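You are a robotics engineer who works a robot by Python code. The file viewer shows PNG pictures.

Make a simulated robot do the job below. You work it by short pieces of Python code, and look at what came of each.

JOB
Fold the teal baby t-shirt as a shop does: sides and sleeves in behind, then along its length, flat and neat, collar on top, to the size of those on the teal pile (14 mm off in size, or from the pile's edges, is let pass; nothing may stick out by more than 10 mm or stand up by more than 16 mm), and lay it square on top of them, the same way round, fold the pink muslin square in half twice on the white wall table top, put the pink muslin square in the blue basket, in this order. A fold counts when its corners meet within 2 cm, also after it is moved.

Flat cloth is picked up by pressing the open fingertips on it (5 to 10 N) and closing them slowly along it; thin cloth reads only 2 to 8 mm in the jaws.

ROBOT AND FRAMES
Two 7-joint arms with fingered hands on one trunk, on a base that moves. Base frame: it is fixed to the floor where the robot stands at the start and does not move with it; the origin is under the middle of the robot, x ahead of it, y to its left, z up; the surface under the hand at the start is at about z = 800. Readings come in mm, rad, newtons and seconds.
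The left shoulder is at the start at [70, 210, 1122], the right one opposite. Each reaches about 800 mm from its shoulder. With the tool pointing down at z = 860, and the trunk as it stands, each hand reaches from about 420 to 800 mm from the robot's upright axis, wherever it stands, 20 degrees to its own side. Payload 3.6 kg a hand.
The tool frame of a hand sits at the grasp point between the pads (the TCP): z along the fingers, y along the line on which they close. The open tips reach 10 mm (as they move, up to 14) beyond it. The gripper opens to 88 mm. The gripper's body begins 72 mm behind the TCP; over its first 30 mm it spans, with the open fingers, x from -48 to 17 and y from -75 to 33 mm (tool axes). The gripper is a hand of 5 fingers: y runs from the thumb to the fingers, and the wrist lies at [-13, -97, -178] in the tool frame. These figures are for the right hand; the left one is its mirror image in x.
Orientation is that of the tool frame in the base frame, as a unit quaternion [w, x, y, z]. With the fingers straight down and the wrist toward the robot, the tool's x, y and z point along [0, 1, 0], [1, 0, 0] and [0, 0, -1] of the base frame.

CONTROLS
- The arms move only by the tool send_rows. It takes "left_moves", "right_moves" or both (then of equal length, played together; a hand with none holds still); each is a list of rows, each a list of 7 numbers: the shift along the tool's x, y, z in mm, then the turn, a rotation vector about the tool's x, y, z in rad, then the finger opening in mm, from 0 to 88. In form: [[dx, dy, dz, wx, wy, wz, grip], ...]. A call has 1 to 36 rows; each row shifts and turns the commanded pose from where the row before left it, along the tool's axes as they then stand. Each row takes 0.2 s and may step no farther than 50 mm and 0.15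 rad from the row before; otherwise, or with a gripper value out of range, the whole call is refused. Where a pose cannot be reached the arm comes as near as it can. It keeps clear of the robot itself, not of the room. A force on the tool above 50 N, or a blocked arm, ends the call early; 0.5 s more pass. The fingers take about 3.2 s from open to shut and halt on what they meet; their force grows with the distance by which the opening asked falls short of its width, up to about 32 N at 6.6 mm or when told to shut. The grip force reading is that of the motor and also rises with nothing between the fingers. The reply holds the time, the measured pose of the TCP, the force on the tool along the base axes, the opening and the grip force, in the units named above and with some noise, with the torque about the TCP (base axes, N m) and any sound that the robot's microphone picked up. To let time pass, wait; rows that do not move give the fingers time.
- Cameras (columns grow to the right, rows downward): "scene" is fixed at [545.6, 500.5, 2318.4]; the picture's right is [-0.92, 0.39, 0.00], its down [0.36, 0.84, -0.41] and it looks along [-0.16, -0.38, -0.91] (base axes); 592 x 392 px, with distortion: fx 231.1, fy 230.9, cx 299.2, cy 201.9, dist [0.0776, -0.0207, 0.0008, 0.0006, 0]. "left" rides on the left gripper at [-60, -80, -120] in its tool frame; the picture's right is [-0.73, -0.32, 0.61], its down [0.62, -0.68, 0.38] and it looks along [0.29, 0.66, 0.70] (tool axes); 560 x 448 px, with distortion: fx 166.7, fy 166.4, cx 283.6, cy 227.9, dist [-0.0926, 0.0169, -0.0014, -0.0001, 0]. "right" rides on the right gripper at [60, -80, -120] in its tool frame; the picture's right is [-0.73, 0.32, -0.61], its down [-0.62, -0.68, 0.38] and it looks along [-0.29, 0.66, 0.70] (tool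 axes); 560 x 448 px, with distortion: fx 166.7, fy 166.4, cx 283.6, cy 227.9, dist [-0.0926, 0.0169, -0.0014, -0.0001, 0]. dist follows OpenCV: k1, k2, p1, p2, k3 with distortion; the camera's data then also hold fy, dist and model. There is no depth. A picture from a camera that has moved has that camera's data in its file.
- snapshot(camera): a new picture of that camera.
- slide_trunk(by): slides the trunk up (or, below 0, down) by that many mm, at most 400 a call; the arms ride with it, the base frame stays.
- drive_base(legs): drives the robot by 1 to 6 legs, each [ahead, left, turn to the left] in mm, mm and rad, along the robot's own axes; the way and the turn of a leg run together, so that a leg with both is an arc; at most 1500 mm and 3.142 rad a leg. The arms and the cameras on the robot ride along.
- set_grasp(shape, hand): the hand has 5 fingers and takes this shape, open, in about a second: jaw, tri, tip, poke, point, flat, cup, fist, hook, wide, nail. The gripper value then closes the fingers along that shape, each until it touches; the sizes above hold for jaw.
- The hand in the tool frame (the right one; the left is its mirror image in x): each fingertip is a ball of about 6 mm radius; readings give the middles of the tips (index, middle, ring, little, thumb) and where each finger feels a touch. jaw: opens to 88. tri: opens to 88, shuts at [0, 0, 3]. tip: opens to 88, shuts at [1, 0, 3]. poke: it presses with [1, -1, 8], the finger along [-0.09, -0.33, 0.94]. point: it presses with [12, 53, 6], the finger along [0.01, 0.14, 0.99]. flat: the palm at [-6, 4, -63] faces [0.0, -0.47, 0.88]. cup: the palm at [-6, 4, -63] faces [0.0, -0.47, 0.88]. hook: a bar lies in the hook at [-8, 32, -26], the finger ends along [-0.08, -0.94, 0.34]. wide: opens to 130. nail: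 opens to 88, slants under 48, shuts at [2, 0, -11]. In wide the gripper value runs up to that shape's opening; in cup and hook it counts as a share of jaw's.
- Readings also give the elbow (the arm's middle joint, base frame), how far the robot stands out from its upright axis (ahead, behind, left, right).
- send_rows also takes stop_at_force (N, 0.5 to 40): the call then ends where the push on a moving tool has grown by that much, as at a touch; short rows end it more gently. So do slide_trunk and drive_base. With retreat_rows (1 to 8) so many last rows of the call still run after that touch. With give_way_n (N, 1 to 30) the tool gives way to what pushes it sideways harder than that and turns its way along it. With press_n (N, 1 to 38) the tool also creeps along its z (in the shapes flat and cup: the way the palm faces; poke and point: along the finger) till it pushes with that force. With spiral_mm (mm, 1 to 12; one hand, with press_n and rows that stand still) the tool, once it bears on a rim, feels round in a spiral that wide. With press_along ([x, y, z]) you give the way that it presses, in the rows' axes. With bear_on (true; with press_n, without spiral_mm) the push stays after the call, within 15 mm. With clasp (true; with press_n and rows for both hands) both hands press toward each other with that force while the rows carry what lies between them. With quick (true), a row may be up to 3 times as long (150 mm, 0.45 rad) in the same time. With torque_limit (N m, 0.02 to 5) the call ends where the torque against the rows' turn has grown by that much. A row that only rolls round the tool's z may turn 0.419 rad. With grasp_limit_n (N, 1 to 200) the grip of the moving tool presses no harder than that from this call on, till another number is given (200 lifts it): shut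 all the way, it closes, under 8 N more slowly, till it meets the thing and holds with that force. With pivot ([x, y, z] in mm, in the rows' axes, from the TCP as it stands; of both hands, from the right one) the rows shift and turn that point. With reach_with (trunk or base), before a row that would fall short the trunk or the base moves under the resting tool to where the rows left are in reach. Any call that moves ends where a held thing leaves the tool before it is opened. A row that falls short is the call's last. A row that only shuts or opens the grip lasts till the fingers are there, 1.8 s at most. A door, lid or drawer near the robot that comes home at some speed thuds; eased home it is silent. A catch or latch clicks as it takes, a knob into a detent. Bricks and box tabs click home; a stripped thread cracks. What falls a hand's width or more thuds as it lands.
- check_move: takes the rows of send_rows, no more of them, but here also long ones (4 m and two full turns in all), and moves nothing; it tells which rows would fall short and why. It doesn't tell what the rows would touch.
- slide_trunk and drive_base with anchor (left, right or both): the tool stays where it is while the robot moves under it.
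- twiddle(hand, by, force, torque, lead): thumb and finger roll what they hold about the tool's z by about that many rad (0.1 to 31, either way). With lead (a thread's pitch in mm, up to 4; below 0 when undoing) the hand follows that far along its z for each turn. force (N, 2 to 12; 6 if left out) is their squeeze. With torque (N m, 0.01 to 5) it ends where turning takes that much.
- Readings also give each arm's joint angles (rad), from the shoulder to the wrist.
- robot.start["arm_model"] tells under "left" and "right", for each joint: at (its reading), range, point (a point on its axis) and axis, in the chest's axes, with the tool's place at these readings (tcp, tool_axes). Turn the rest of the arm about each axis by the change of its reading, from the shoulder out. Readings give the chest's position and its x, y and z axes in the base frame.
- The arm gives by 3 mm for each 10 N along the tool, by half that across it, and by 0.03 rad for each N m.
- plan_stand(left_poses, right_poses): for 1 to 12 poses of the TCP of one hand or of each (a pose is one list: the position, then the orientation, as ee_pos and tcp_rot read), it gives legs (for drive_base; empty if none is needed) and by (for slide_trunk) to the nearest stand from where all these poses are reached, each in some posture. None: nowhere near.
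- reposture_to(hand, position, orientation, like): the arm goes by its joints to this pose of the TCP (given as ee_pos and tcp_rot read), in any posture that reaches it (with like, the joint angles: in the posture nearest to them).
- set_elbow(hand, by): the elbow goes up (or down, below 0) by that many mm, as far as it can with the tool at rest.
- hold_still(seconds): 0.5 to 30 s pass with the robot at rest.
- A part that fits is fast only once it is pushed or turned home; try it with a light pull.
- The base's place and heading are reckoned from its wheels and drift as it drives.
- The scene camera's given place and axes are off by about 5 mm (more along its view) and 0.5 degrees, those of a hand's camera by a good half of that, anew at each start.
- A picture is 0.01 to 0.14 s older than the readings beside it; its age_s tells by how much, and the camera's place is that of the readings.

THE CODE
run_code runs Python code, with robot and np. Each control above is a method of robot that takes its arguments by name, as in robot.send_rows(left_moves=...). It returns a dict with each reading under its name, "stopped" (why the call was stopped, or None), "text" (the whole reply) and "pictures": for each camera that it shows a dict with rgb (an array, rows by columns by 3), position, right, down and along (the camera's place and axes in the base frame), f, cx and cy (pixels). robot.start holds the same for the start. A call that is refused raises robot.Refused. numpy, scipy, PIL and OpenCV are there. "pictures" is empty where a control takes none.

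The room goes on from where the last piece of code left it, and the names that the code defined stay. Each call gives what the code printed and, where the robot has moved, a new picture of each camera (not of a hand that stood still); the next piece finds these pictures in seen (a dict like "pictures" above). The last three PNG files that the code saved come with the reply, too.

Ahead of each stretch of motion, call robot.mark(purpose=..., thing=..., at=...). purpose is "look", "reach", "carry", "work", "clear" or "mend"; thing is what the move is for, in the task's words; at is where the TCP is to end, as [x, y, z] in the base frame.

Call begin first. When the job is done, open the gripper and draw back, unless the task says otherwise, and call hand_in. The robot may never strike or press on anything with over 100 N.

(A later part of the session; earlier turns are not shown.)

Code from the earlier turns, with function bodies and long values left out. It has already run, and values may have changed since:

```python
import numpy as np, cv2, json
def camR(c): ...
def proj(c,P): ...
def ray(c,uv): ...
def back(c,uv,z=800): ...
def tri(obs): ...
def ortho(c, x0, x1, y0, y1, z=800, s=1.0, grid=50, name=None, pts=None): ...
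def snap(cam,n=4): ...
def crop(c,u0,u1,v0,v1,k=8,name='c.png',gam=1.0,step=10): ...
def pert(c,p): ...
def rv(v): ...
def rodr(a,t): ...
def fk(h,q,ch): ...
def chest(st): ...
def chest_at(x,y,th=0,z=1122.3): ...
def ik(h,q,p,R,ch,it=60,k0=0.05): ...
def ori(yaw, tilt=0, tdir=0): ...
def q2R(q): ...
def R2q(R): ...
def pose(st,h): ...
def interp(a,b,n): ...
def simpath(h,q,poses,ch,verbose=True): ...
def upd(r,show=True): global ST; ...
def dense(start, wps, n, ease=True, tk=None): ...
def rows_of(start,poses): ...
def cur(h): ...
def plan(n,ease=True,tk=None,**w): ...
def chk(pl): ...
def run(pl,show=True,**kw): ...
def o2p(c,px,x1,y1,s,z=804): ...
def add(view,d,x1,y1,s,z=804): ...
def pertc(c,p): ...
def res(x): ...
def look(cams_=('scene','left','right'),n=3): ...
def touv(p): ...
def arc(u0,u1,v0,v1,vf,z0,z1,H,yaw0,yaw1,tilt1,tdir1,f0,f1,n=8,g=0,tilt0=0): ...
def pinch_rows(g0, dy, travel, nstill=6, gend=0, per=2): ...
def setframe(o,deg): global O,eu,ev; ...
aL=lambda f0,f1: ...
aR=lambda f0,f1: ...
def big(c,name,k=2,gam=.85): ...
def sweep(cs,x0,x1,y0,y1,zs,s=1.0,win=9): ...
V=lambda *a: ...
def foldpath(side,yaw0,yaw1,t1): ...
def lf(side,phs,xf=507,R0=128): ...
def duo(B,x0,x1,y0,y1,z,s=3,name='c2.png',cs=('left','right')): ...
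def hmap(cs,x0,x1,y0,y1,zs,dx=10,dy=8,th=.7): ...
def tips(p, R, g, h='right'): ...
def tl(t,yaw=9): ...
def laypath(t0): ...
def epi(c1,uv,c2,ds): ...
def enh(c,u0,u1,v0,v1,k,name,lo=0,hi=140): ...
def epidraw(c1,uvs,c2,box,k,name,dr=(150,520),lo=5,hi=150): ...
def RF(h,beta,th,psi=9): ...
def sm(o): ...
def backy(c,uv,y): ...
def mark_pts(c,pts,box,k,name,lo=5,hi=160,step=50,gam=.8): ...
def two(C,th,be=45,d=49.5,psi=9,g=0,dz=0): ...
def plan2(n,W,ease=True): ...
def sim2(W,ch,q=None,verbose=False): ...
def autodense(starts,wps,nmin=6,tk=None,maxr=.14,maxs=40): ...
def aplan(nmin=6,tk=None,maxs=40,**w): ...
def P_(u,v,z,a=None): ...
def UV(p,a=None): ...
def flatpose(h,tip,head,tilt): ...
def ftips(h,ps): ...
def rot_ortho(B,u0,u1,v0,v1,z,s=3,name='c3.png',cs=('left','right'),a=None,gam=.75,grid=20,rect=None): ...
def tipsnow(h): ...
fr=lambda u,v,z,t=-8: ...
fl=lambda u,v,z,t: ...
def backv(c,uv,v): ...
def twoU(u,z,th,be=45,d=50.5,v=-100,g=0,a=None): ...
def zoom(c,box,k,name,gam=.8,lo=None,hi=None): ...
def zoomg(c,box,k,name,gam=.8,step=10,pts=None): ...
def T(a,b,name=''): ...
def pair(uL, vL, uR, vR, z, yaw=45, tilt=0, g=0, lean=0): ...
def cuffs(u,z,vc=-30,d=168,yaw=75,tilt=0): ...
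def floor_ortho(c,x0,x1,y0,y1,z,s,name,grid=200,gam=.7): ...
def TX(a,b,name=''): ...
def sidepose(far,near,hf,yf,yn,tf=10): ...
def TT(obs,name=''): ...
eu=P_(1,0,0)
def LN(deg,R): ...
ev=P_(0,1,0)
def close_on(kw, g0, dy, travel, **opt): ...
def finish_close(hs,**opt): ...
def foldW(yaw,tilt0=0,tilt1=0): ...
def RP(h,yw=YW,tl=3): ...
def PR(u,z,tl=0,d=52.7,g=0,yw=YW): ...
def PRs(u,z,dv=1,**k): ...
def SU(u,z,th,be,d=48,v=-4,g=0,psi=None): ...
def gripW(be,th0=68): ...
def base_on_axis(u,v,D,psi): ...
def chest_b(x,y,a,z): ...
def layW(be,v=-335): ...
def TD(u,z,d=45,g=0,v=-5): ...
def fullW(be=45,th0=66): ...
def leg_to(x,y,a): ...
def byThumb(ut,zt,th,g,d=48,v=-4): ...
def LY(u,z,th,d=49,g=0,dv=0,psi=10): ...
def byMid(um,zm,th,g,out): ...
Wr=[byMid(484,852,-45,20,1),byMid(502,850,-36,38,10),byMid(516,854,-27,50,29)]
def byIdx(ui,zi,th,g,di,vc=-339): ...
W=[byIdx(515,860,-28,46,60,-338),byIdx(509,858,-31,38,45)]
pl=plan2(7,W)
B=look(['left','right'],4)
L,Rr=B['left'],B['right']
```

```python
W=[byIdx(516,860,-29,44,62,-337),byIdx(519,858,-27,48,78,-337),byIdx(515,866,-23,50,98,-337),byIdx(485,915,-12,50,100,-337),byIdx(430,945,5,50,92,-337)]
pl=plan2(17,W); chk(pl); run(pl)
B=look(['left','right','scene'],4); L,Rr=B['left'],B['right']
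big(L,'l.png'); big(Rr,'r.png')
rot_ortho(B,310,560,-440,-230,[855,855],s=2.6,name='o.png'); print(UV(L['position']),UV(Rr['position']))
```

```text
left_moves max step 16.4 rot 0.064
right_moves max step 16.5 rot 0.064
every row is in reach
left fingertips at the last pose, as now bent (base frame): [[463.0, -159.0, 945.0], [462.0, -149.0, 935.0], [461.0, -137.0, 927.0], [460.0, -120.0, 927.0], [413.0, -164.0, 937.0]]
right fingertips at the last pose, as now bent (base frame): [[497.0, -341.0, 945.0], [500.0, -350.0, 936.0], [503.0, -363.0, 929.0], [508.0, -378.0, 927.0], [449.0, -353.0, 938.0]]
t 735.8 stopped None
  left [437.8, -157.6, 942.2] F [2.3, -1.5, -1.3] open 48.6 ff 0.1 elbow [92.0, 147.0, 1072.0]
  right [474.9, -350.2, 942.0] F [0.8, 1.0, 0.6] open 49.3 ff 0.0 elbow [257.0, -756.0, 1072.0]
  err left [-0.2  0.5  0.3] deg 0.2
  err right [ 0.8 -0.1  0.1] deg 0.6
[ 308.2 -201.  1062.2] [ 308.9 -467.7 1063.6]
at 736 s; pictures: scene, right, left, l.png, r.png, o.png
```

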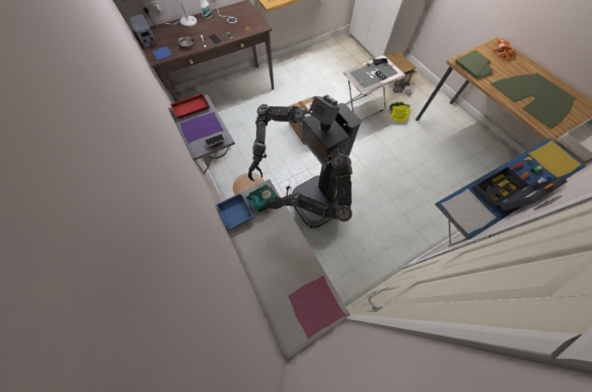

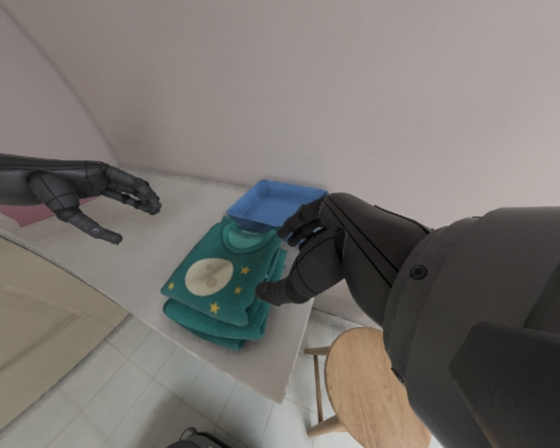

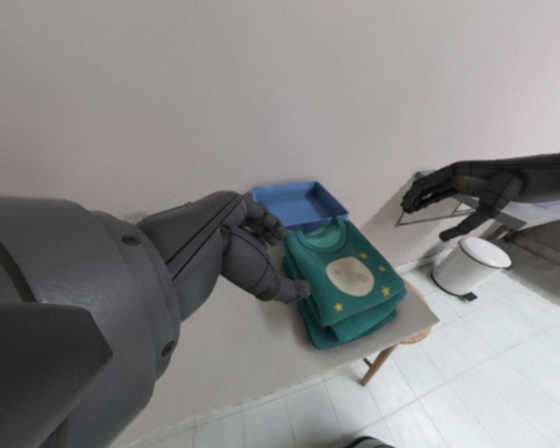

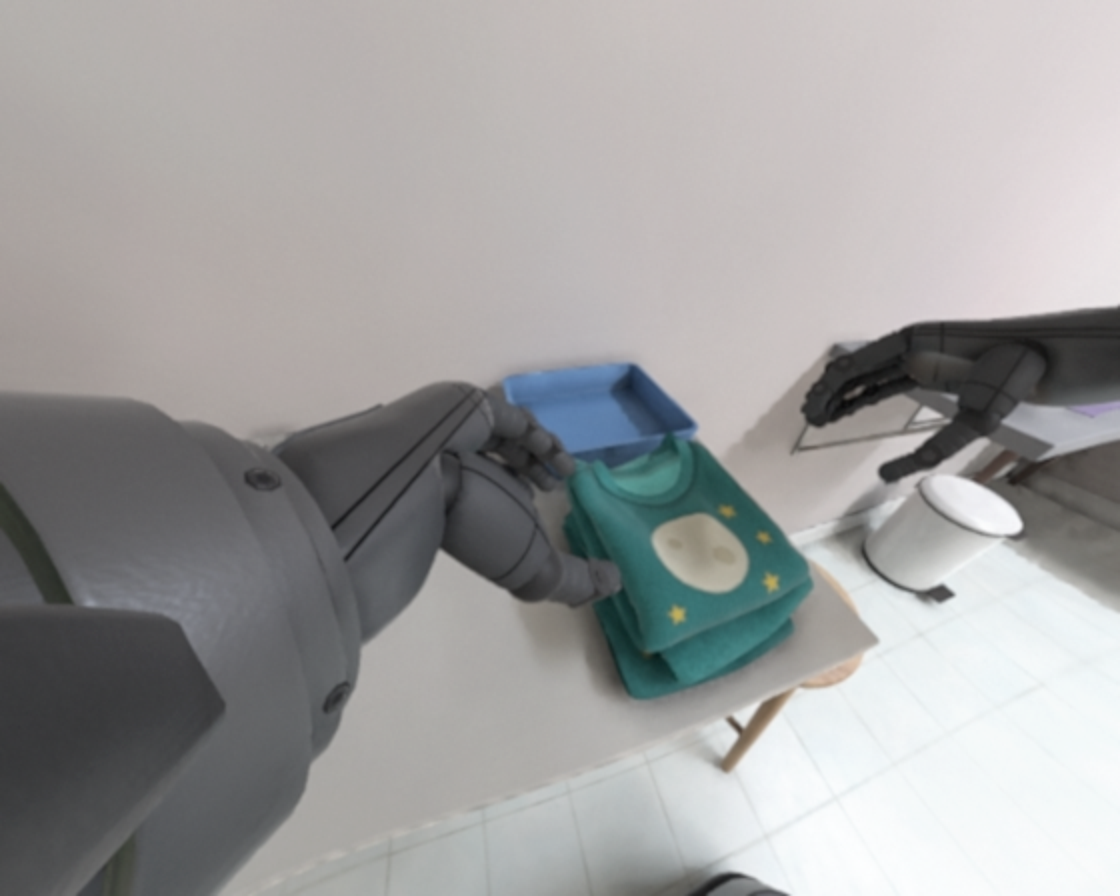

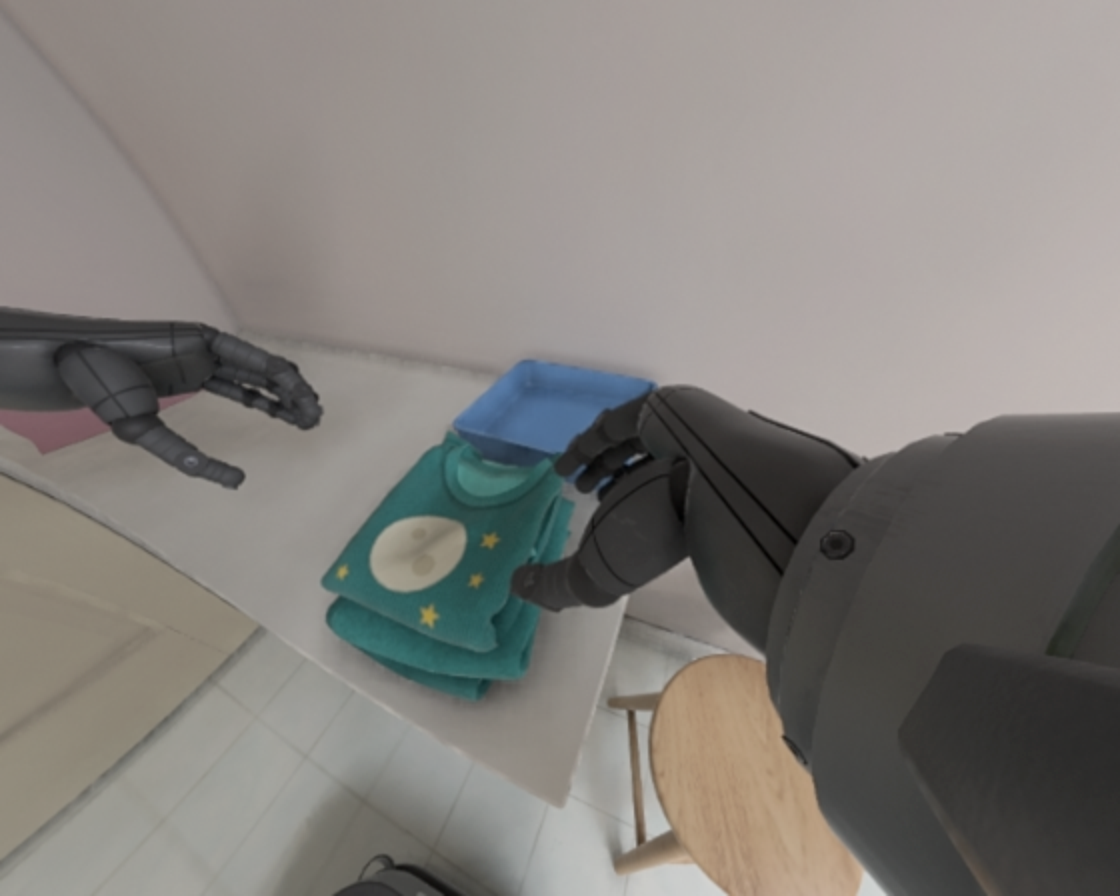

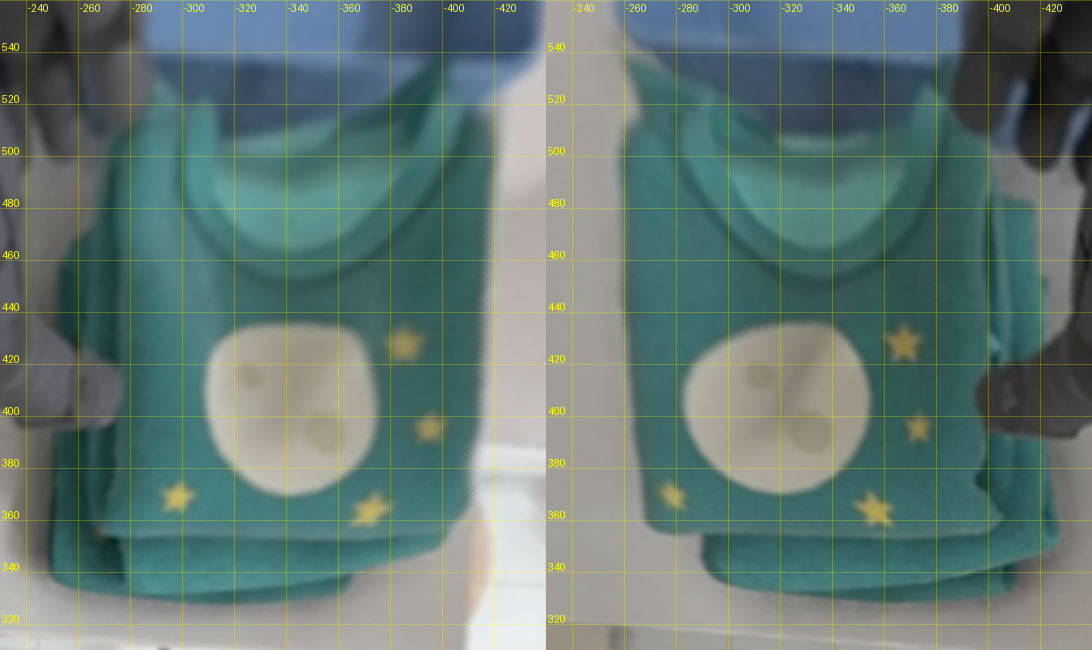

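```python
zoomg(L,(270,205,420,360),7,'z1.png',gam=.65); zoomg(Rr,(150,205,300,360),7,'z2.png',gam=.65)
TT([(L,(363.3,255.7)),(Rr,(245.2,270.3))],'star (ref 425,-373)')
TT([(L,(382,269)),(Rr,(238,290.2))],'small star (ref 394,-381)')
TT([(L,(338.8,307.3)),(Rr,(171,286))],'BL star (ref 369,-293)')
TT([(L,(385.3,291)),(Rr,(214.5,308))],'BR star (ref 365,-358)')
zoomg(B['scene'],(235,170,295,220),16,'z3.png')
```

```text
star (ref 425,-373) [ 420. -375.  867.] [[-0.1, -0.2], [-0.1, 0.3]]
small star (ref 394,-381) [ 388. -381.  870.] [[-0.2, -0.3], [-0.2, 0.4]]
BL star (ref 369,-293) [ 364. -292.  869.] [[-0.2, -0.4], [-0.2, 0.3]]
BR star (ref 365,-358) [ 360. -363.  866.] [[-0.1, -0.1], [-0.1, 0.1]]
at 736 s; pictures: z1.png, z2.png, z3.png
```

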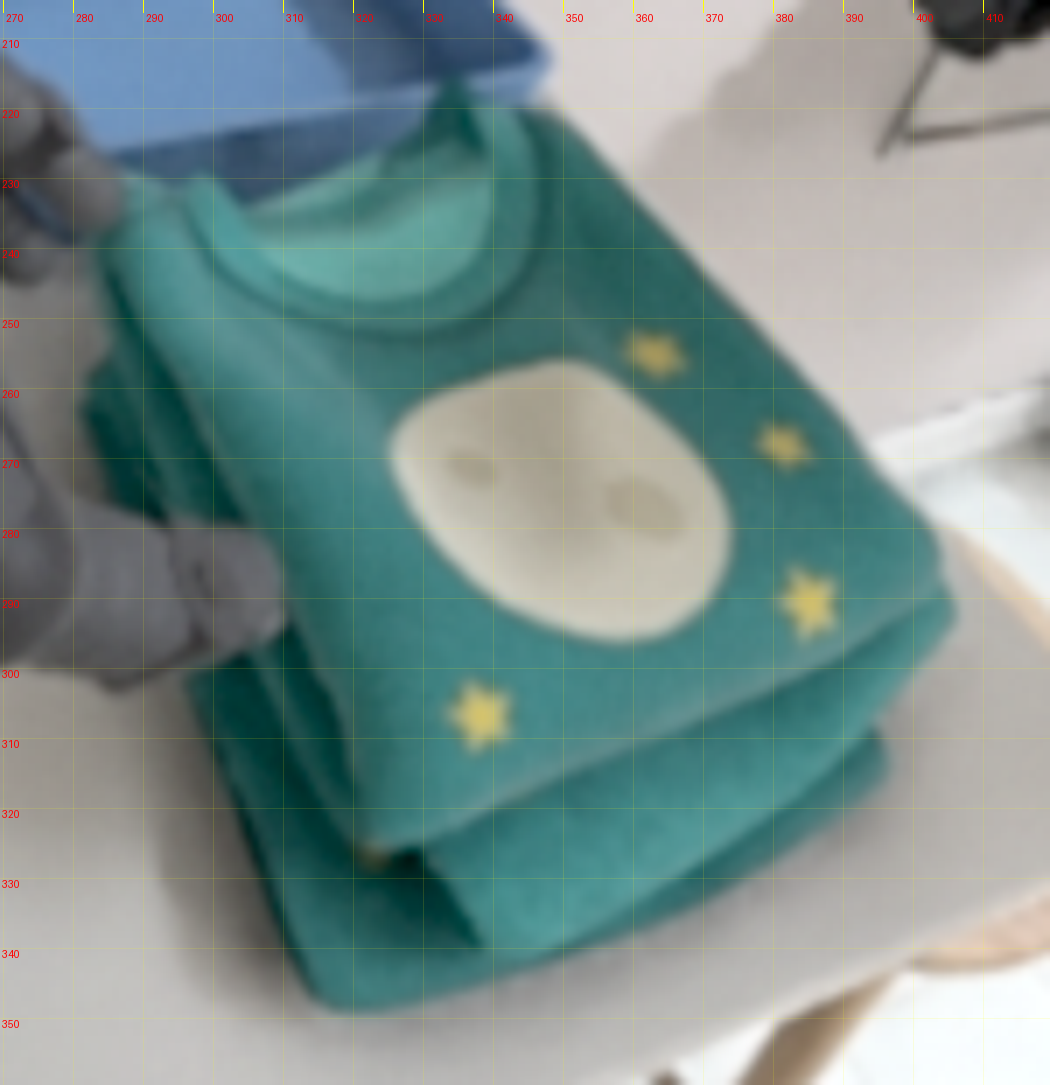

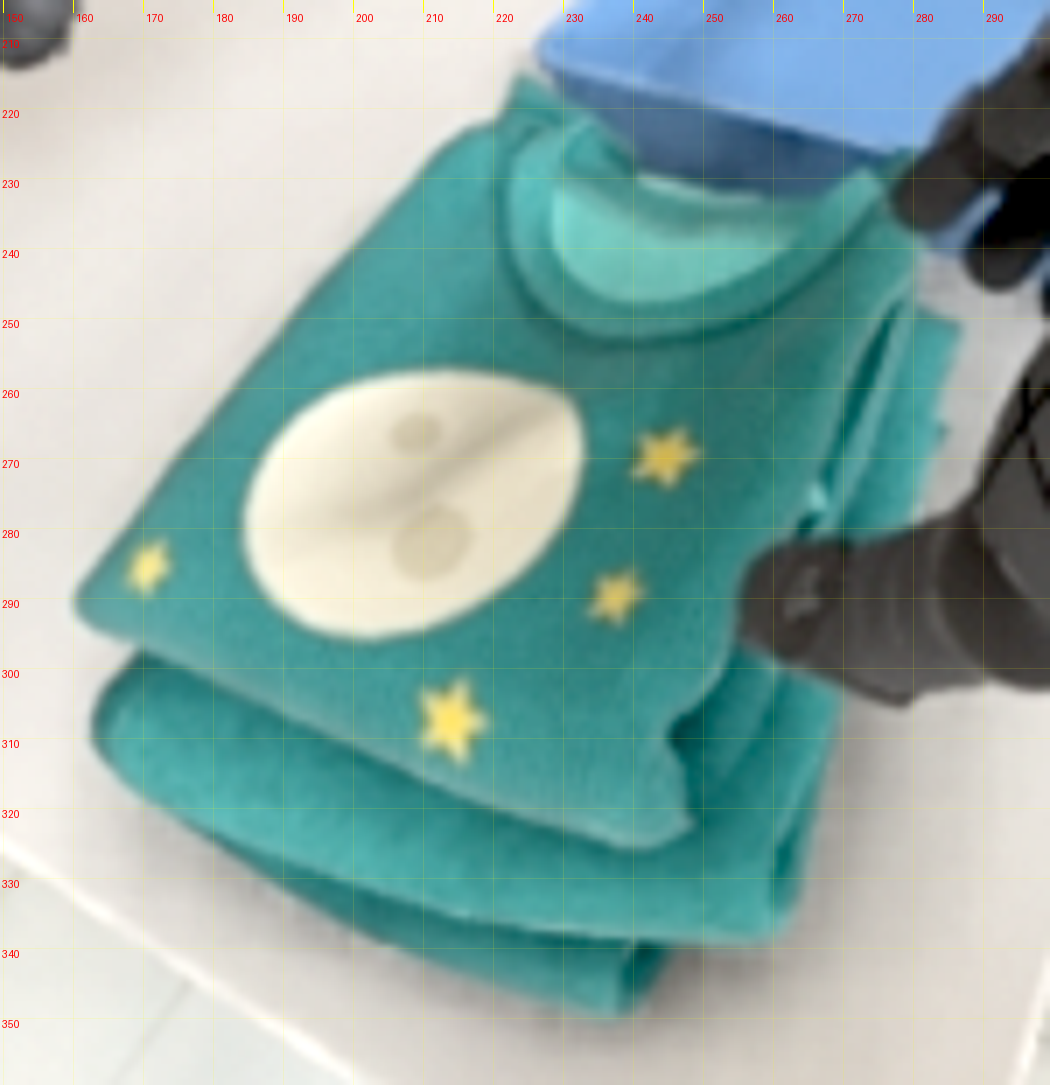

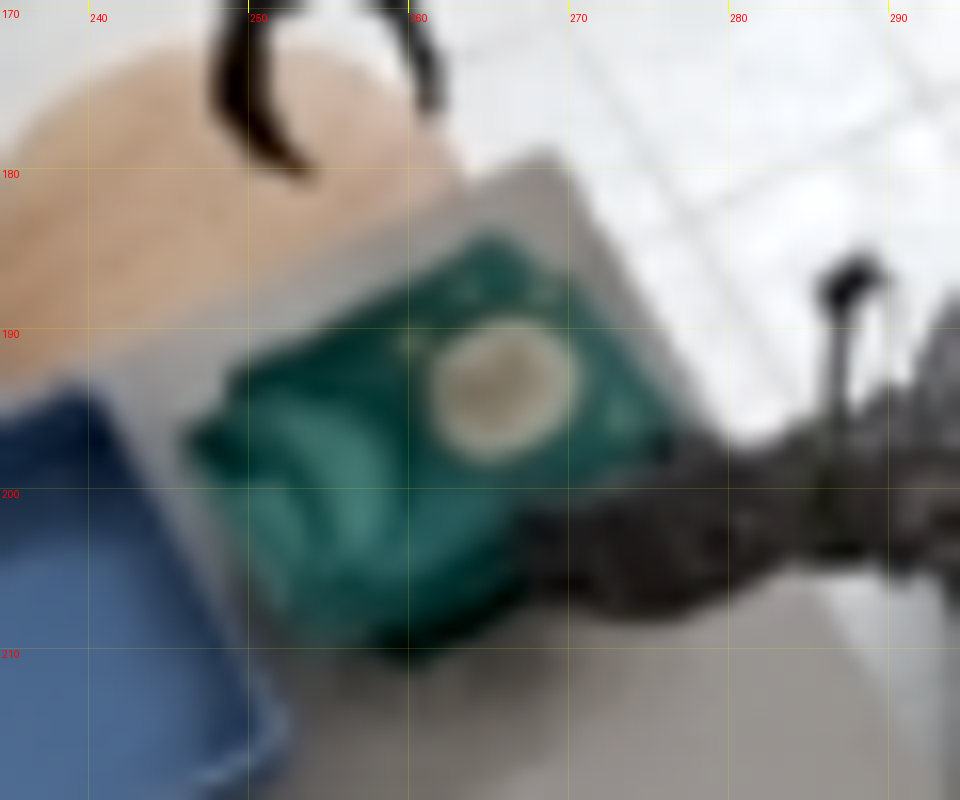

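```python
TT([(L,(340,339)),(Rr,(163.5,311))],'mid L corner')
TT([(L,(406,293)),(Rr,(262,338))],'mid R corner')
TT([(L,(396,315)),(Rr,(238.5,349.5))],'bottom R corner')
TT([(L,(323,325)),(Rr,(160.5,291))],'top L corner')
TT([(L,(403.5,287)),(Rr,(248,322.5))],'top R corner')
TT([(L,(298,229)),(Rr,(232.5,221))],'neck L')
TT([(L,(341,219.5)),(Rr,(273,228.5))],'neck R')
TT([(L,(288,229)),(Rr,(223.5,215))],'hem L')
for z in (809,818): print(UV(back(L,np.array([316,348.]),z)).round(),UV(back(L,np.array([323,326.5]),z)).round())
for z in (820,828): print(UV(back(Rr,np.array([286.5,251.]),z)).round(),UV(back(L,np.array([282,260.]),z)).round())
rot_ortho(B,310,560,-450,-230,[828,828],s=2.6,name='o.png')
```

```text
mid L corner [ 338. -285.  841.] [[-0.2, -0.5], [-0.3, 0.4]]
mid R corner [ 355. -423.  829.] [[-0.4, -0.6], [-0.3, 0.8]]
bottom R corner [ 337. -395.  810.] [[-0.1, -0.1], [-0.1, 0.1]]
top L corner [ 357. -270.  854.] [[-0.2, -0.5], [-0.2, 0.4]]
top R corner [ 360. -405.  853.] [[-0.8, -1.2], [-0.6, 1.6]]
neck L [ 509. -303.  869.] [[-0.1, -0.3], [-0.1, 0.3]]
neck R [ 502. -386.  877.] [[-0.2, -1.0], [-0.2, 1.1]]
hem L [ 510. -283.  876.] [[-0.3, -1.4], [-0.3, 1.2]]
[[ 344. -262.  809.]] [[ 365. -284.  809.]]
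[[ 343. -260.  818.]] [[ 363. -281.  818.]]
[[ 510. -408.  820.]] [[ 490. -266.  820.]]
[[ 504. -410.  828.]] [[ 484. -264.  828.]]
at 736 s; pictures: o.png
```

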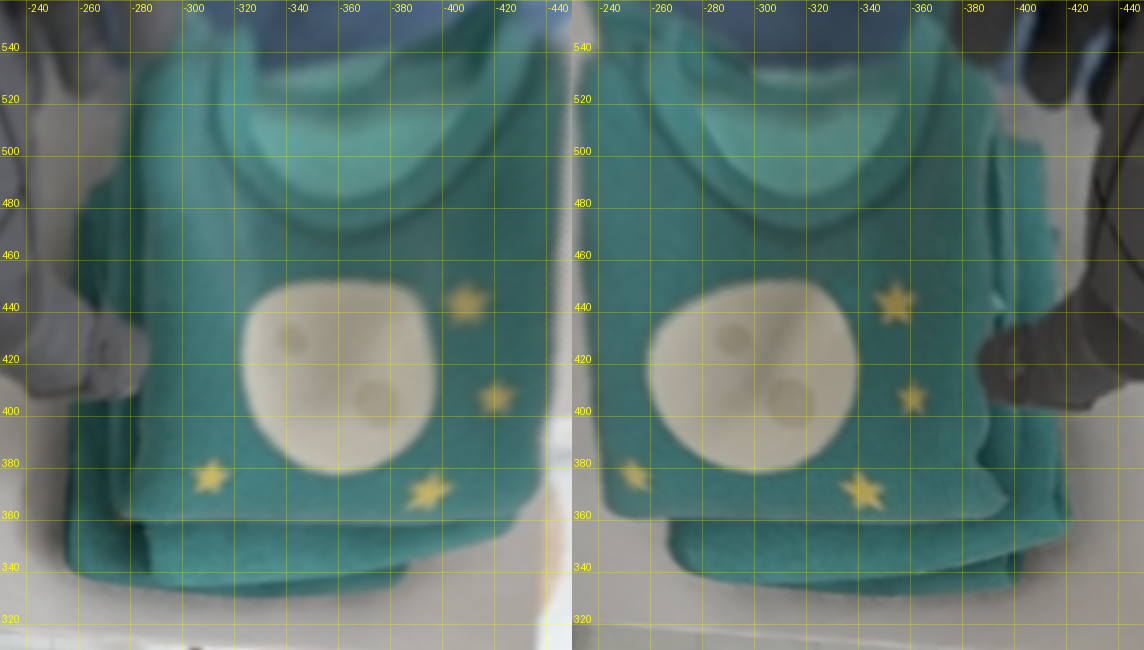

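```python
Rp=RF('right',42,0,10)
W=[(P_(392,-450,890),RF('right',42,2,10),20),(P_(370,-452,845),Rp,8),(P_(368,-443,832),Rp,6)]
print(UV(tips(P_(368,-417.5,832),Rp,6)).round().tolist())
pl=aplan(12,right=W); chk(pl)
robot.mark(purpose='mend',thing='teal pile (square up its top shirt)',at=P_(368,-417.5,832).round().tolist())
run(pl); print(tipsnow('right'))
B=look(['left','right'],3); L,Rr=B['left'],B['right']; big(Rr,'r.png')
rot_ortho(B,310,560,-450,-230,[828,828],s=2.6,name='o.png')
```

```text
[[377.0, -412.0, 832.0], [377.0, -422.0, 824.0], [378.0, -434.0, 816.0], [378.0, -451.0, 816.0], [358.0, -416.0, 831.0]]
right_moves max step 17.2 rot 0.013
every row is in reach
right fingertips at the last pose, as now bent (base frame): [[474.0, -353.0, 833.0], [477.0, -364.0, 823.0], [479.0, -376.0, 817.0], [484.0, -391.0, 815.0], [414.0, -369.0, 830.0]]
t 738.8 stopped None
  left [437.6, -158.0, 941.6] F [2.3, -1.2, -1.2] open 48.6 ff 0.0 elbow [92.0, 147.0, 1073.0]
  right [446.2, -364.0, 831.7] F [0.4, -0.1, 1.2] open 5.8 ff 0.1 elbow [232.0, -755.0, 1032.0]
  err right [ 0.4  0.6 -0.3] deg 0.5
[[377.3, -436.2, 831.9], [377.7, -447.3, 823.4], [378.3, -458.8, 815.2], [378.2, -476.0, 814.8], [359.2, -440.8, 830.3]]
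at 739 s; pictures: scene, right, r.png, o.png
```

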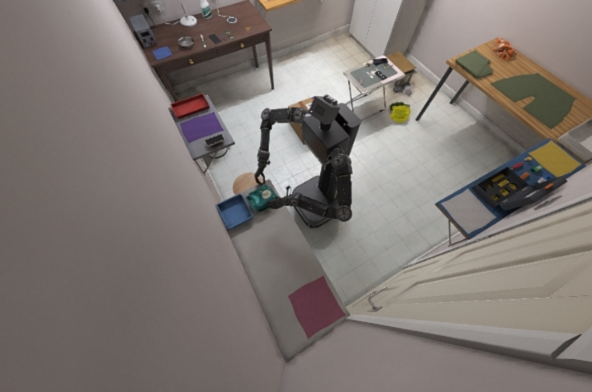

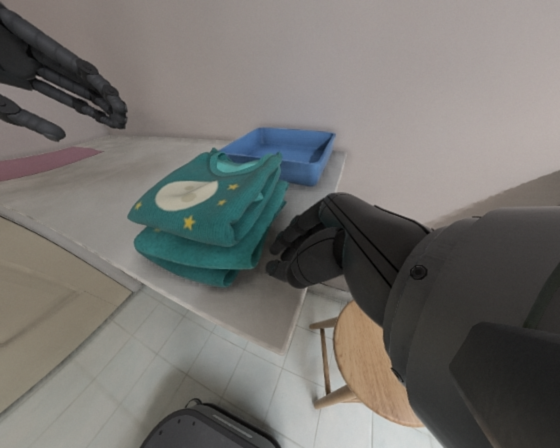

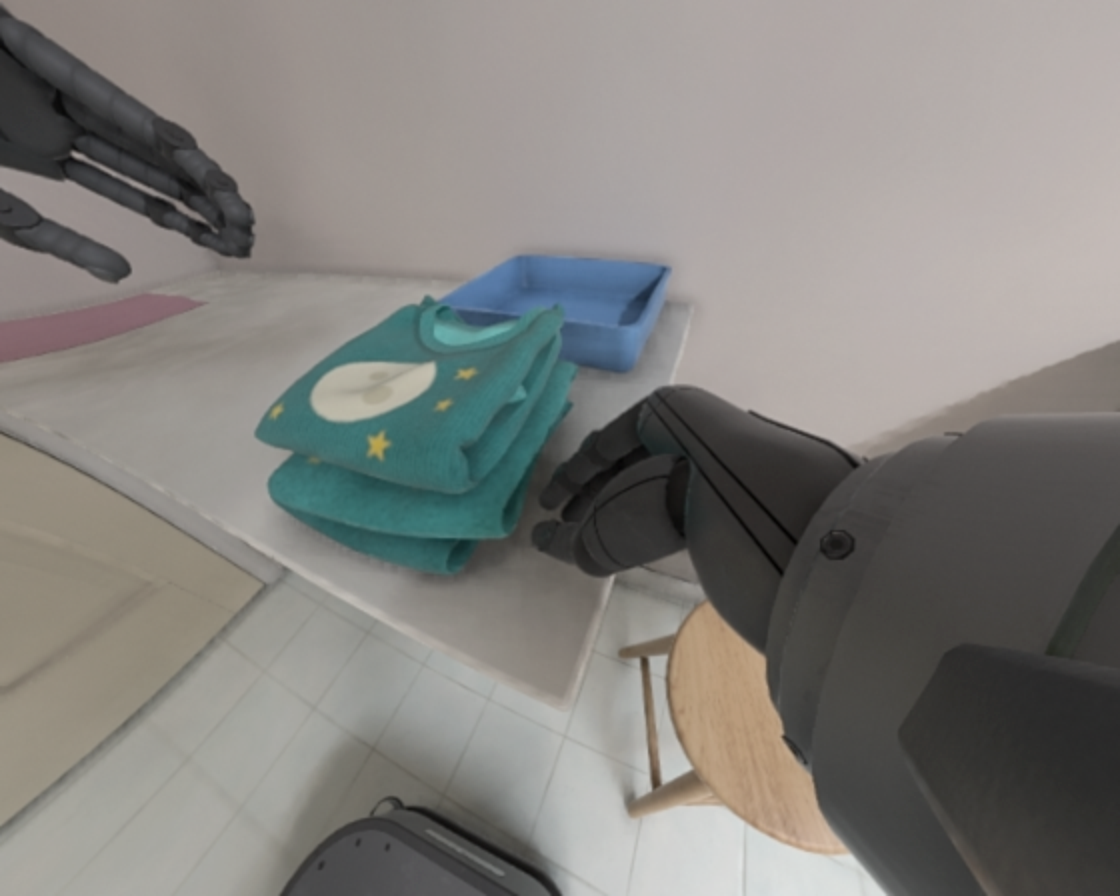

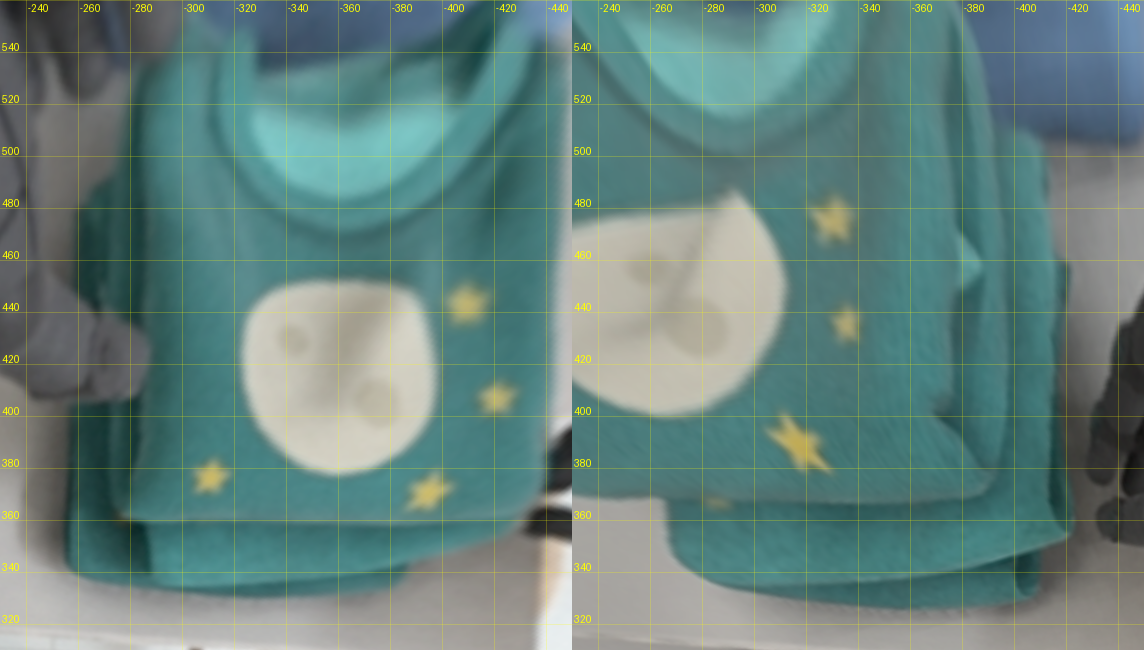

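```python
pl=plan(8,right=[(P_(367,-432,830),Rp,6),(P_(364,-418,830),Rp,6)]); run(pl); print(tipsnow('right'))
B=look(['left','right'],3); L,Rr=B['left'],B['right']
zoomg(L,(270,205,420,360),6,'z1.png',gam=.65); zoomg(Rr,(120,130,320,310),5,'z2.png',gam=.65)
rot_ortho(B,310,560,-450,-230,[828,828],s=2.6,name='o.png')
```

```text
t 740.7 stopped None
  left [437.6, -158.0, 941.6] F [2.3, -1.0, -1.2] open 48.6 ff 0.1 elbow [92.0, 147.0, 1073.0]
  right [436.9, -341.3, 829.7] F [1.0, -0.5, 1.0] open 5.8 ff 0.0 elbow [238.0, -742.0, 1021.0]
  err right [-0.2 -0.4 -0.3] deg 0.5
[[372.4, -412.0, 829.9], [372.9, -423.3, 821.4], [373.6, -434.9, 813.4], [373.6, -452.1, 813.2], [354.0, -415.8, 827.2]]
at 741 s; pictures: scene, right, z1.png, z2.png, o.png
```

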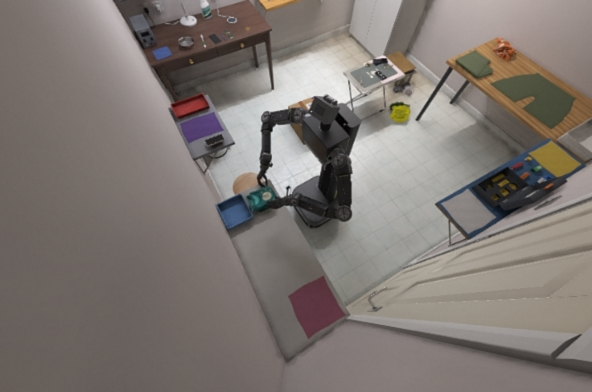

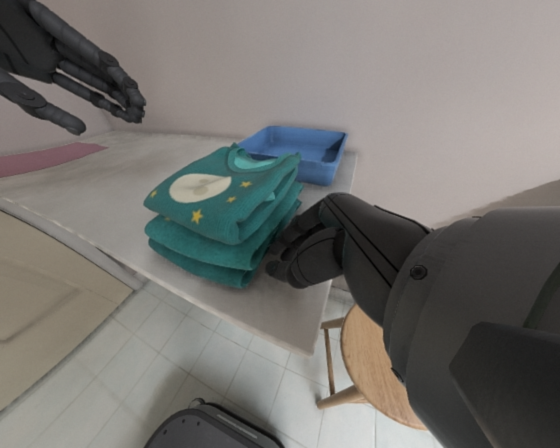

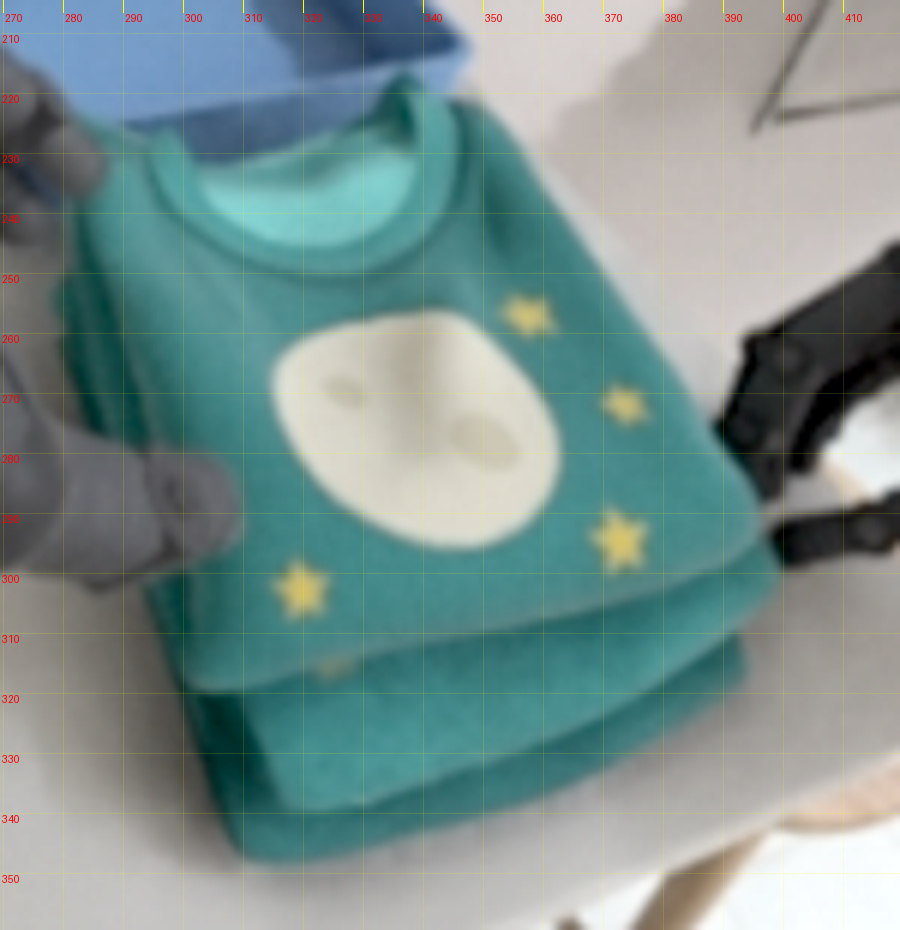

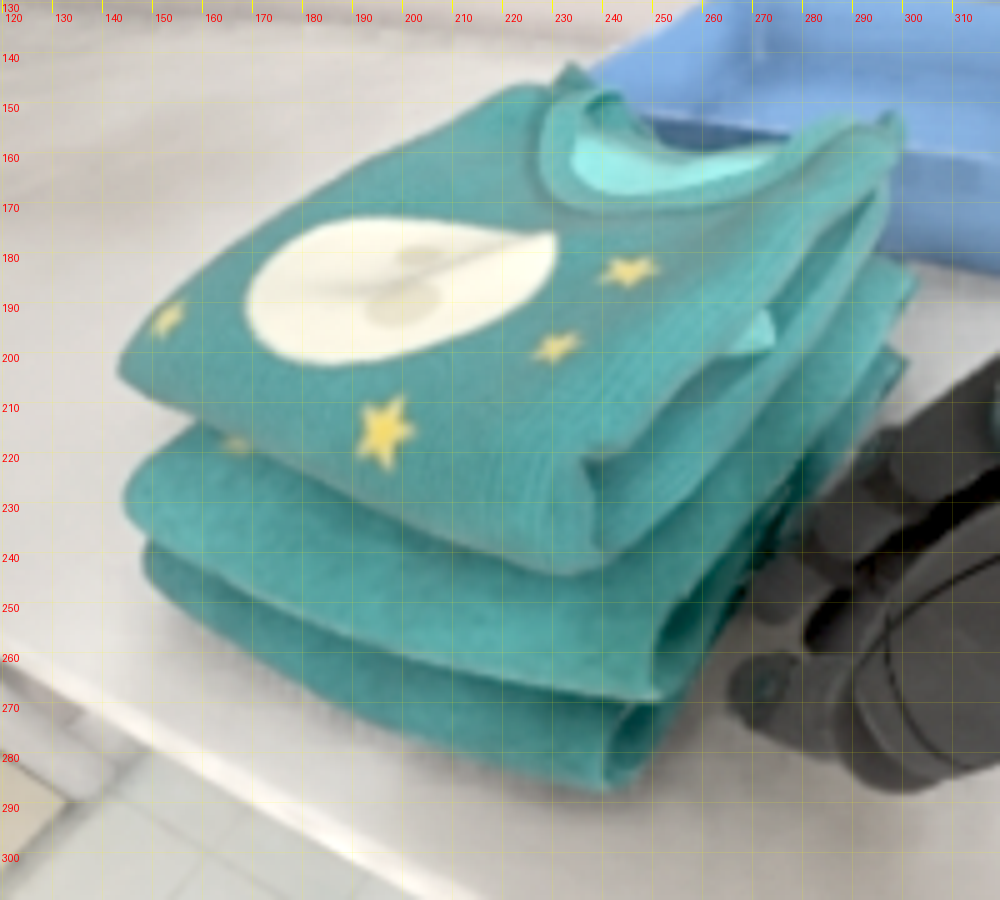

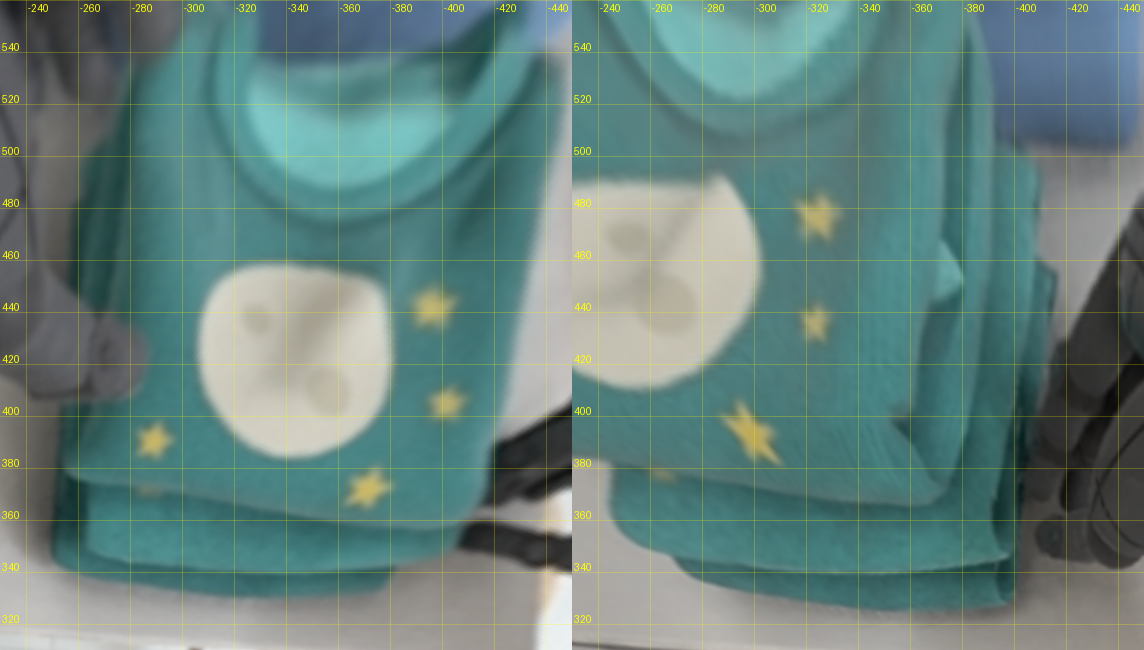

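```python
TT([(L,(357.5,257)),(Rr,(245.3,183.7))],'star')
TT([(L,(373.7,272)),(Rr,(230.8,199))],'small star')
TT([(L,(319.8,303)),(Rr,(153,193.2))],'BL star')
TT([(L,(372.8,294.5)),(Rr,(196.3,215.8))],'BR star')
TT([(L,(301,318.5)),(Rr,(143,204))],'top L corner')
TT([(L,(396,293)),(Rr,(238,241))],'top R corner')
TT([(L,(317,339)),(Rr,(144.5,230))],'mid L corner')
TT([(L,(399.5,302)),(Rr,(251,269))],'mid R corner')
TT([(L,(393.5,317)),(Rr,(241,287))],'bottom R corner')
TT([(L,(325,315.5)),(Rr,(166.5,218.5))],'mid BL star (ref 369,-293)')
TT([(L,(297,226)),(Rr,(241,148))],'neck L')
TT([(L,(342.5,219.5)),(Rr,(285,152.5))],'neck R')
TT([(L,(337,216.5)),(Rr,(297,152))],'hem R')
for z in (845,850,855,860): print(z,UV(back(Rr,np.array([238,222.]),z)).round())
for z in (826,832): print(z,UV(back(Rr,np.array([302.5,186.]),z)).round(),UV(back(L,np.array([278.5,256.]),z)).round())
```

```text
star [ 419. -363.  867.] [[-0.0, 0.4], [0.3, -0.5]]
small star [ 387. -365.  870.] [[0.0, 0.4], [0.3, -0.5]]
BL star [ 376. -274.  868.] [[0.0, 0.2], [0.1, -0.1]]
BR star [ 361. -344.  866.] [[0.1, 0.4], [0.3, -0.5]]
top L corner [ 372. -249.  852.] [[0.1, 0.4], [0.3, -0.3]]
top R corner [ 355. -386.  853.] [[-0.0, -0.1], [-0.1, 0.2]]
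mid L corner [ 349. -262.  834.] [[-0.1, -0.6], [-0.4, 0.4]]
mid R corner [ 345. -399.  831.] [[0.2, 0.5], [0.5, -0.7]]
bottom R corner [ 335. -389.  810.] [[0.2, 0.4], [0.3, -0.6]]
mid BL star (ref 369,-293) [ 368. -282.  841.] [[0.0, 0.1], [0.0, -0.0]]
neck L [ 516. -304.  867.] [[-0.1, 0.6], [0.3, -0.7]]
neck R [ 494. -385.  876.] [[-0.3, 1.4], [1.0, -1.9]]
hem R [ 520. -393.  866.] [[-0.0, 0.1], [0.1, -0.1]]
845 [[ 383. -369.  845.]]
850 [[ 378. -372.  850.]]
855 [[ 374. -376.  855.]]
860 [[ 369. -380.  860.]]
826 [[ 496. -409.  826.]] [[ 495. -262.  826.]]
832 [[ 486. -411.  832.]] [[ 490. -260.  832.]]
at 741 s; pictures: none, as the robot has not moved
```

```python
def idxPose(h,u,v,z,th=20,g=6,b=42,psi=7):
    R=RF(h,b,th,psi); t=tips(np.zeros(3),R,g,h)[0]
    return (P_(u,v,z)-t,R,g)
WL=[idxPose('left',398,-222,900,15,20),idxPose('left',395,-232,860),idxPose('left',394,-240,856)]
WR=[idxPose('right',374,-416,838,6),idxPose('right',377,-410,855),idxPose('right',378,-399,856)]
print(UV(tips(*WL[-1],'left')).round().tolist(),UV(tips(*WR[-1],'right')).round().tolist())
pl=aplan(12,tk=[0,1,2,2.7],left=WL,right=WR); chk(pl)
robot.mark(purpose='mend',thing='teal baby t-shirt (draw it square by its fold)',at=P_(345,-331,862).round().tolist())
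run(pl); print(tipsnow('left'),tipsnow('right'))
B=look(['left','right'],3); L,Rr=B['left'],B['right']
zoomg(L,(240,130,450,330),5,'z1.png',gam=.65); zoomg(Rr,(110,130,320,330),5,'z2.png',gam=.65)
```

```text
[[394.0, -240.0, 856.0], [398.0, -230.0, 848.0], [402.0, -219.0, 841.0], [404.0, -201.0, 841.0], [377.0, -234.0, 848.0]] [[378.0, -399.0, 856.0], [380.0, -409.0, 848.0], [383.0, -421.0, 841.0], [383.0, -439.0, 841.0], [360.0, -402.0, 848.0]]
left_moves max step 18.1 rot 0.063
right_moves max step 7.7 rot 0.094
every row is in reach
left fingertips at the last pose, as now bent (base frame): [[452.0, -158.0, 864.0], [455.0, -147.0, 855.0], [456.0, -135.0, 848.0], [457.0, -118.0, 848.0], [396.0, -160.0, 840.0]]
right fingertips at the last pose, as now bent (base frame): [[447.0, -319.0, 856.0], [451.0, -329.0, 848.0], [456.0, -340.0, 841.0], [459.0, -357.0, 841.0], [431.0, -325.0, 847.0]]
t 743.6 stopped None
  left [423.7, -155.5, 852.2] F [1.7, -0.8, -0.9] open 5.1 ff 0.2 elbow [42.0, 121.9, 998.0]
  right [439.4, -325.4, 853.2] F [1.1, 0.1, 1.0] open 5.8 ff 0.1 elbow [194.0, -731.0, 970.0]
  err left [ 0.1  0.3 -0.3] deg 0.2
  err right [-0.2  0.8  0.7] deg 0.3
[[394.2, -239.8, 855.5], [397.4, -230.3, 847.1], [401.9, -217.8, 841.3], [405.1, -201.6, 840.0], [377.8, -234.8, 846.4]] [[377.7, -397.4, 856.2], [380.3, -408.8, 848.5], [383.0, -420.6, 841.1], [382.1, -437.8, 841.0], [361.0, -400.2, 847.6]]
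at 744 s; pictures: scene, right, left, z1.png, z2.png
```

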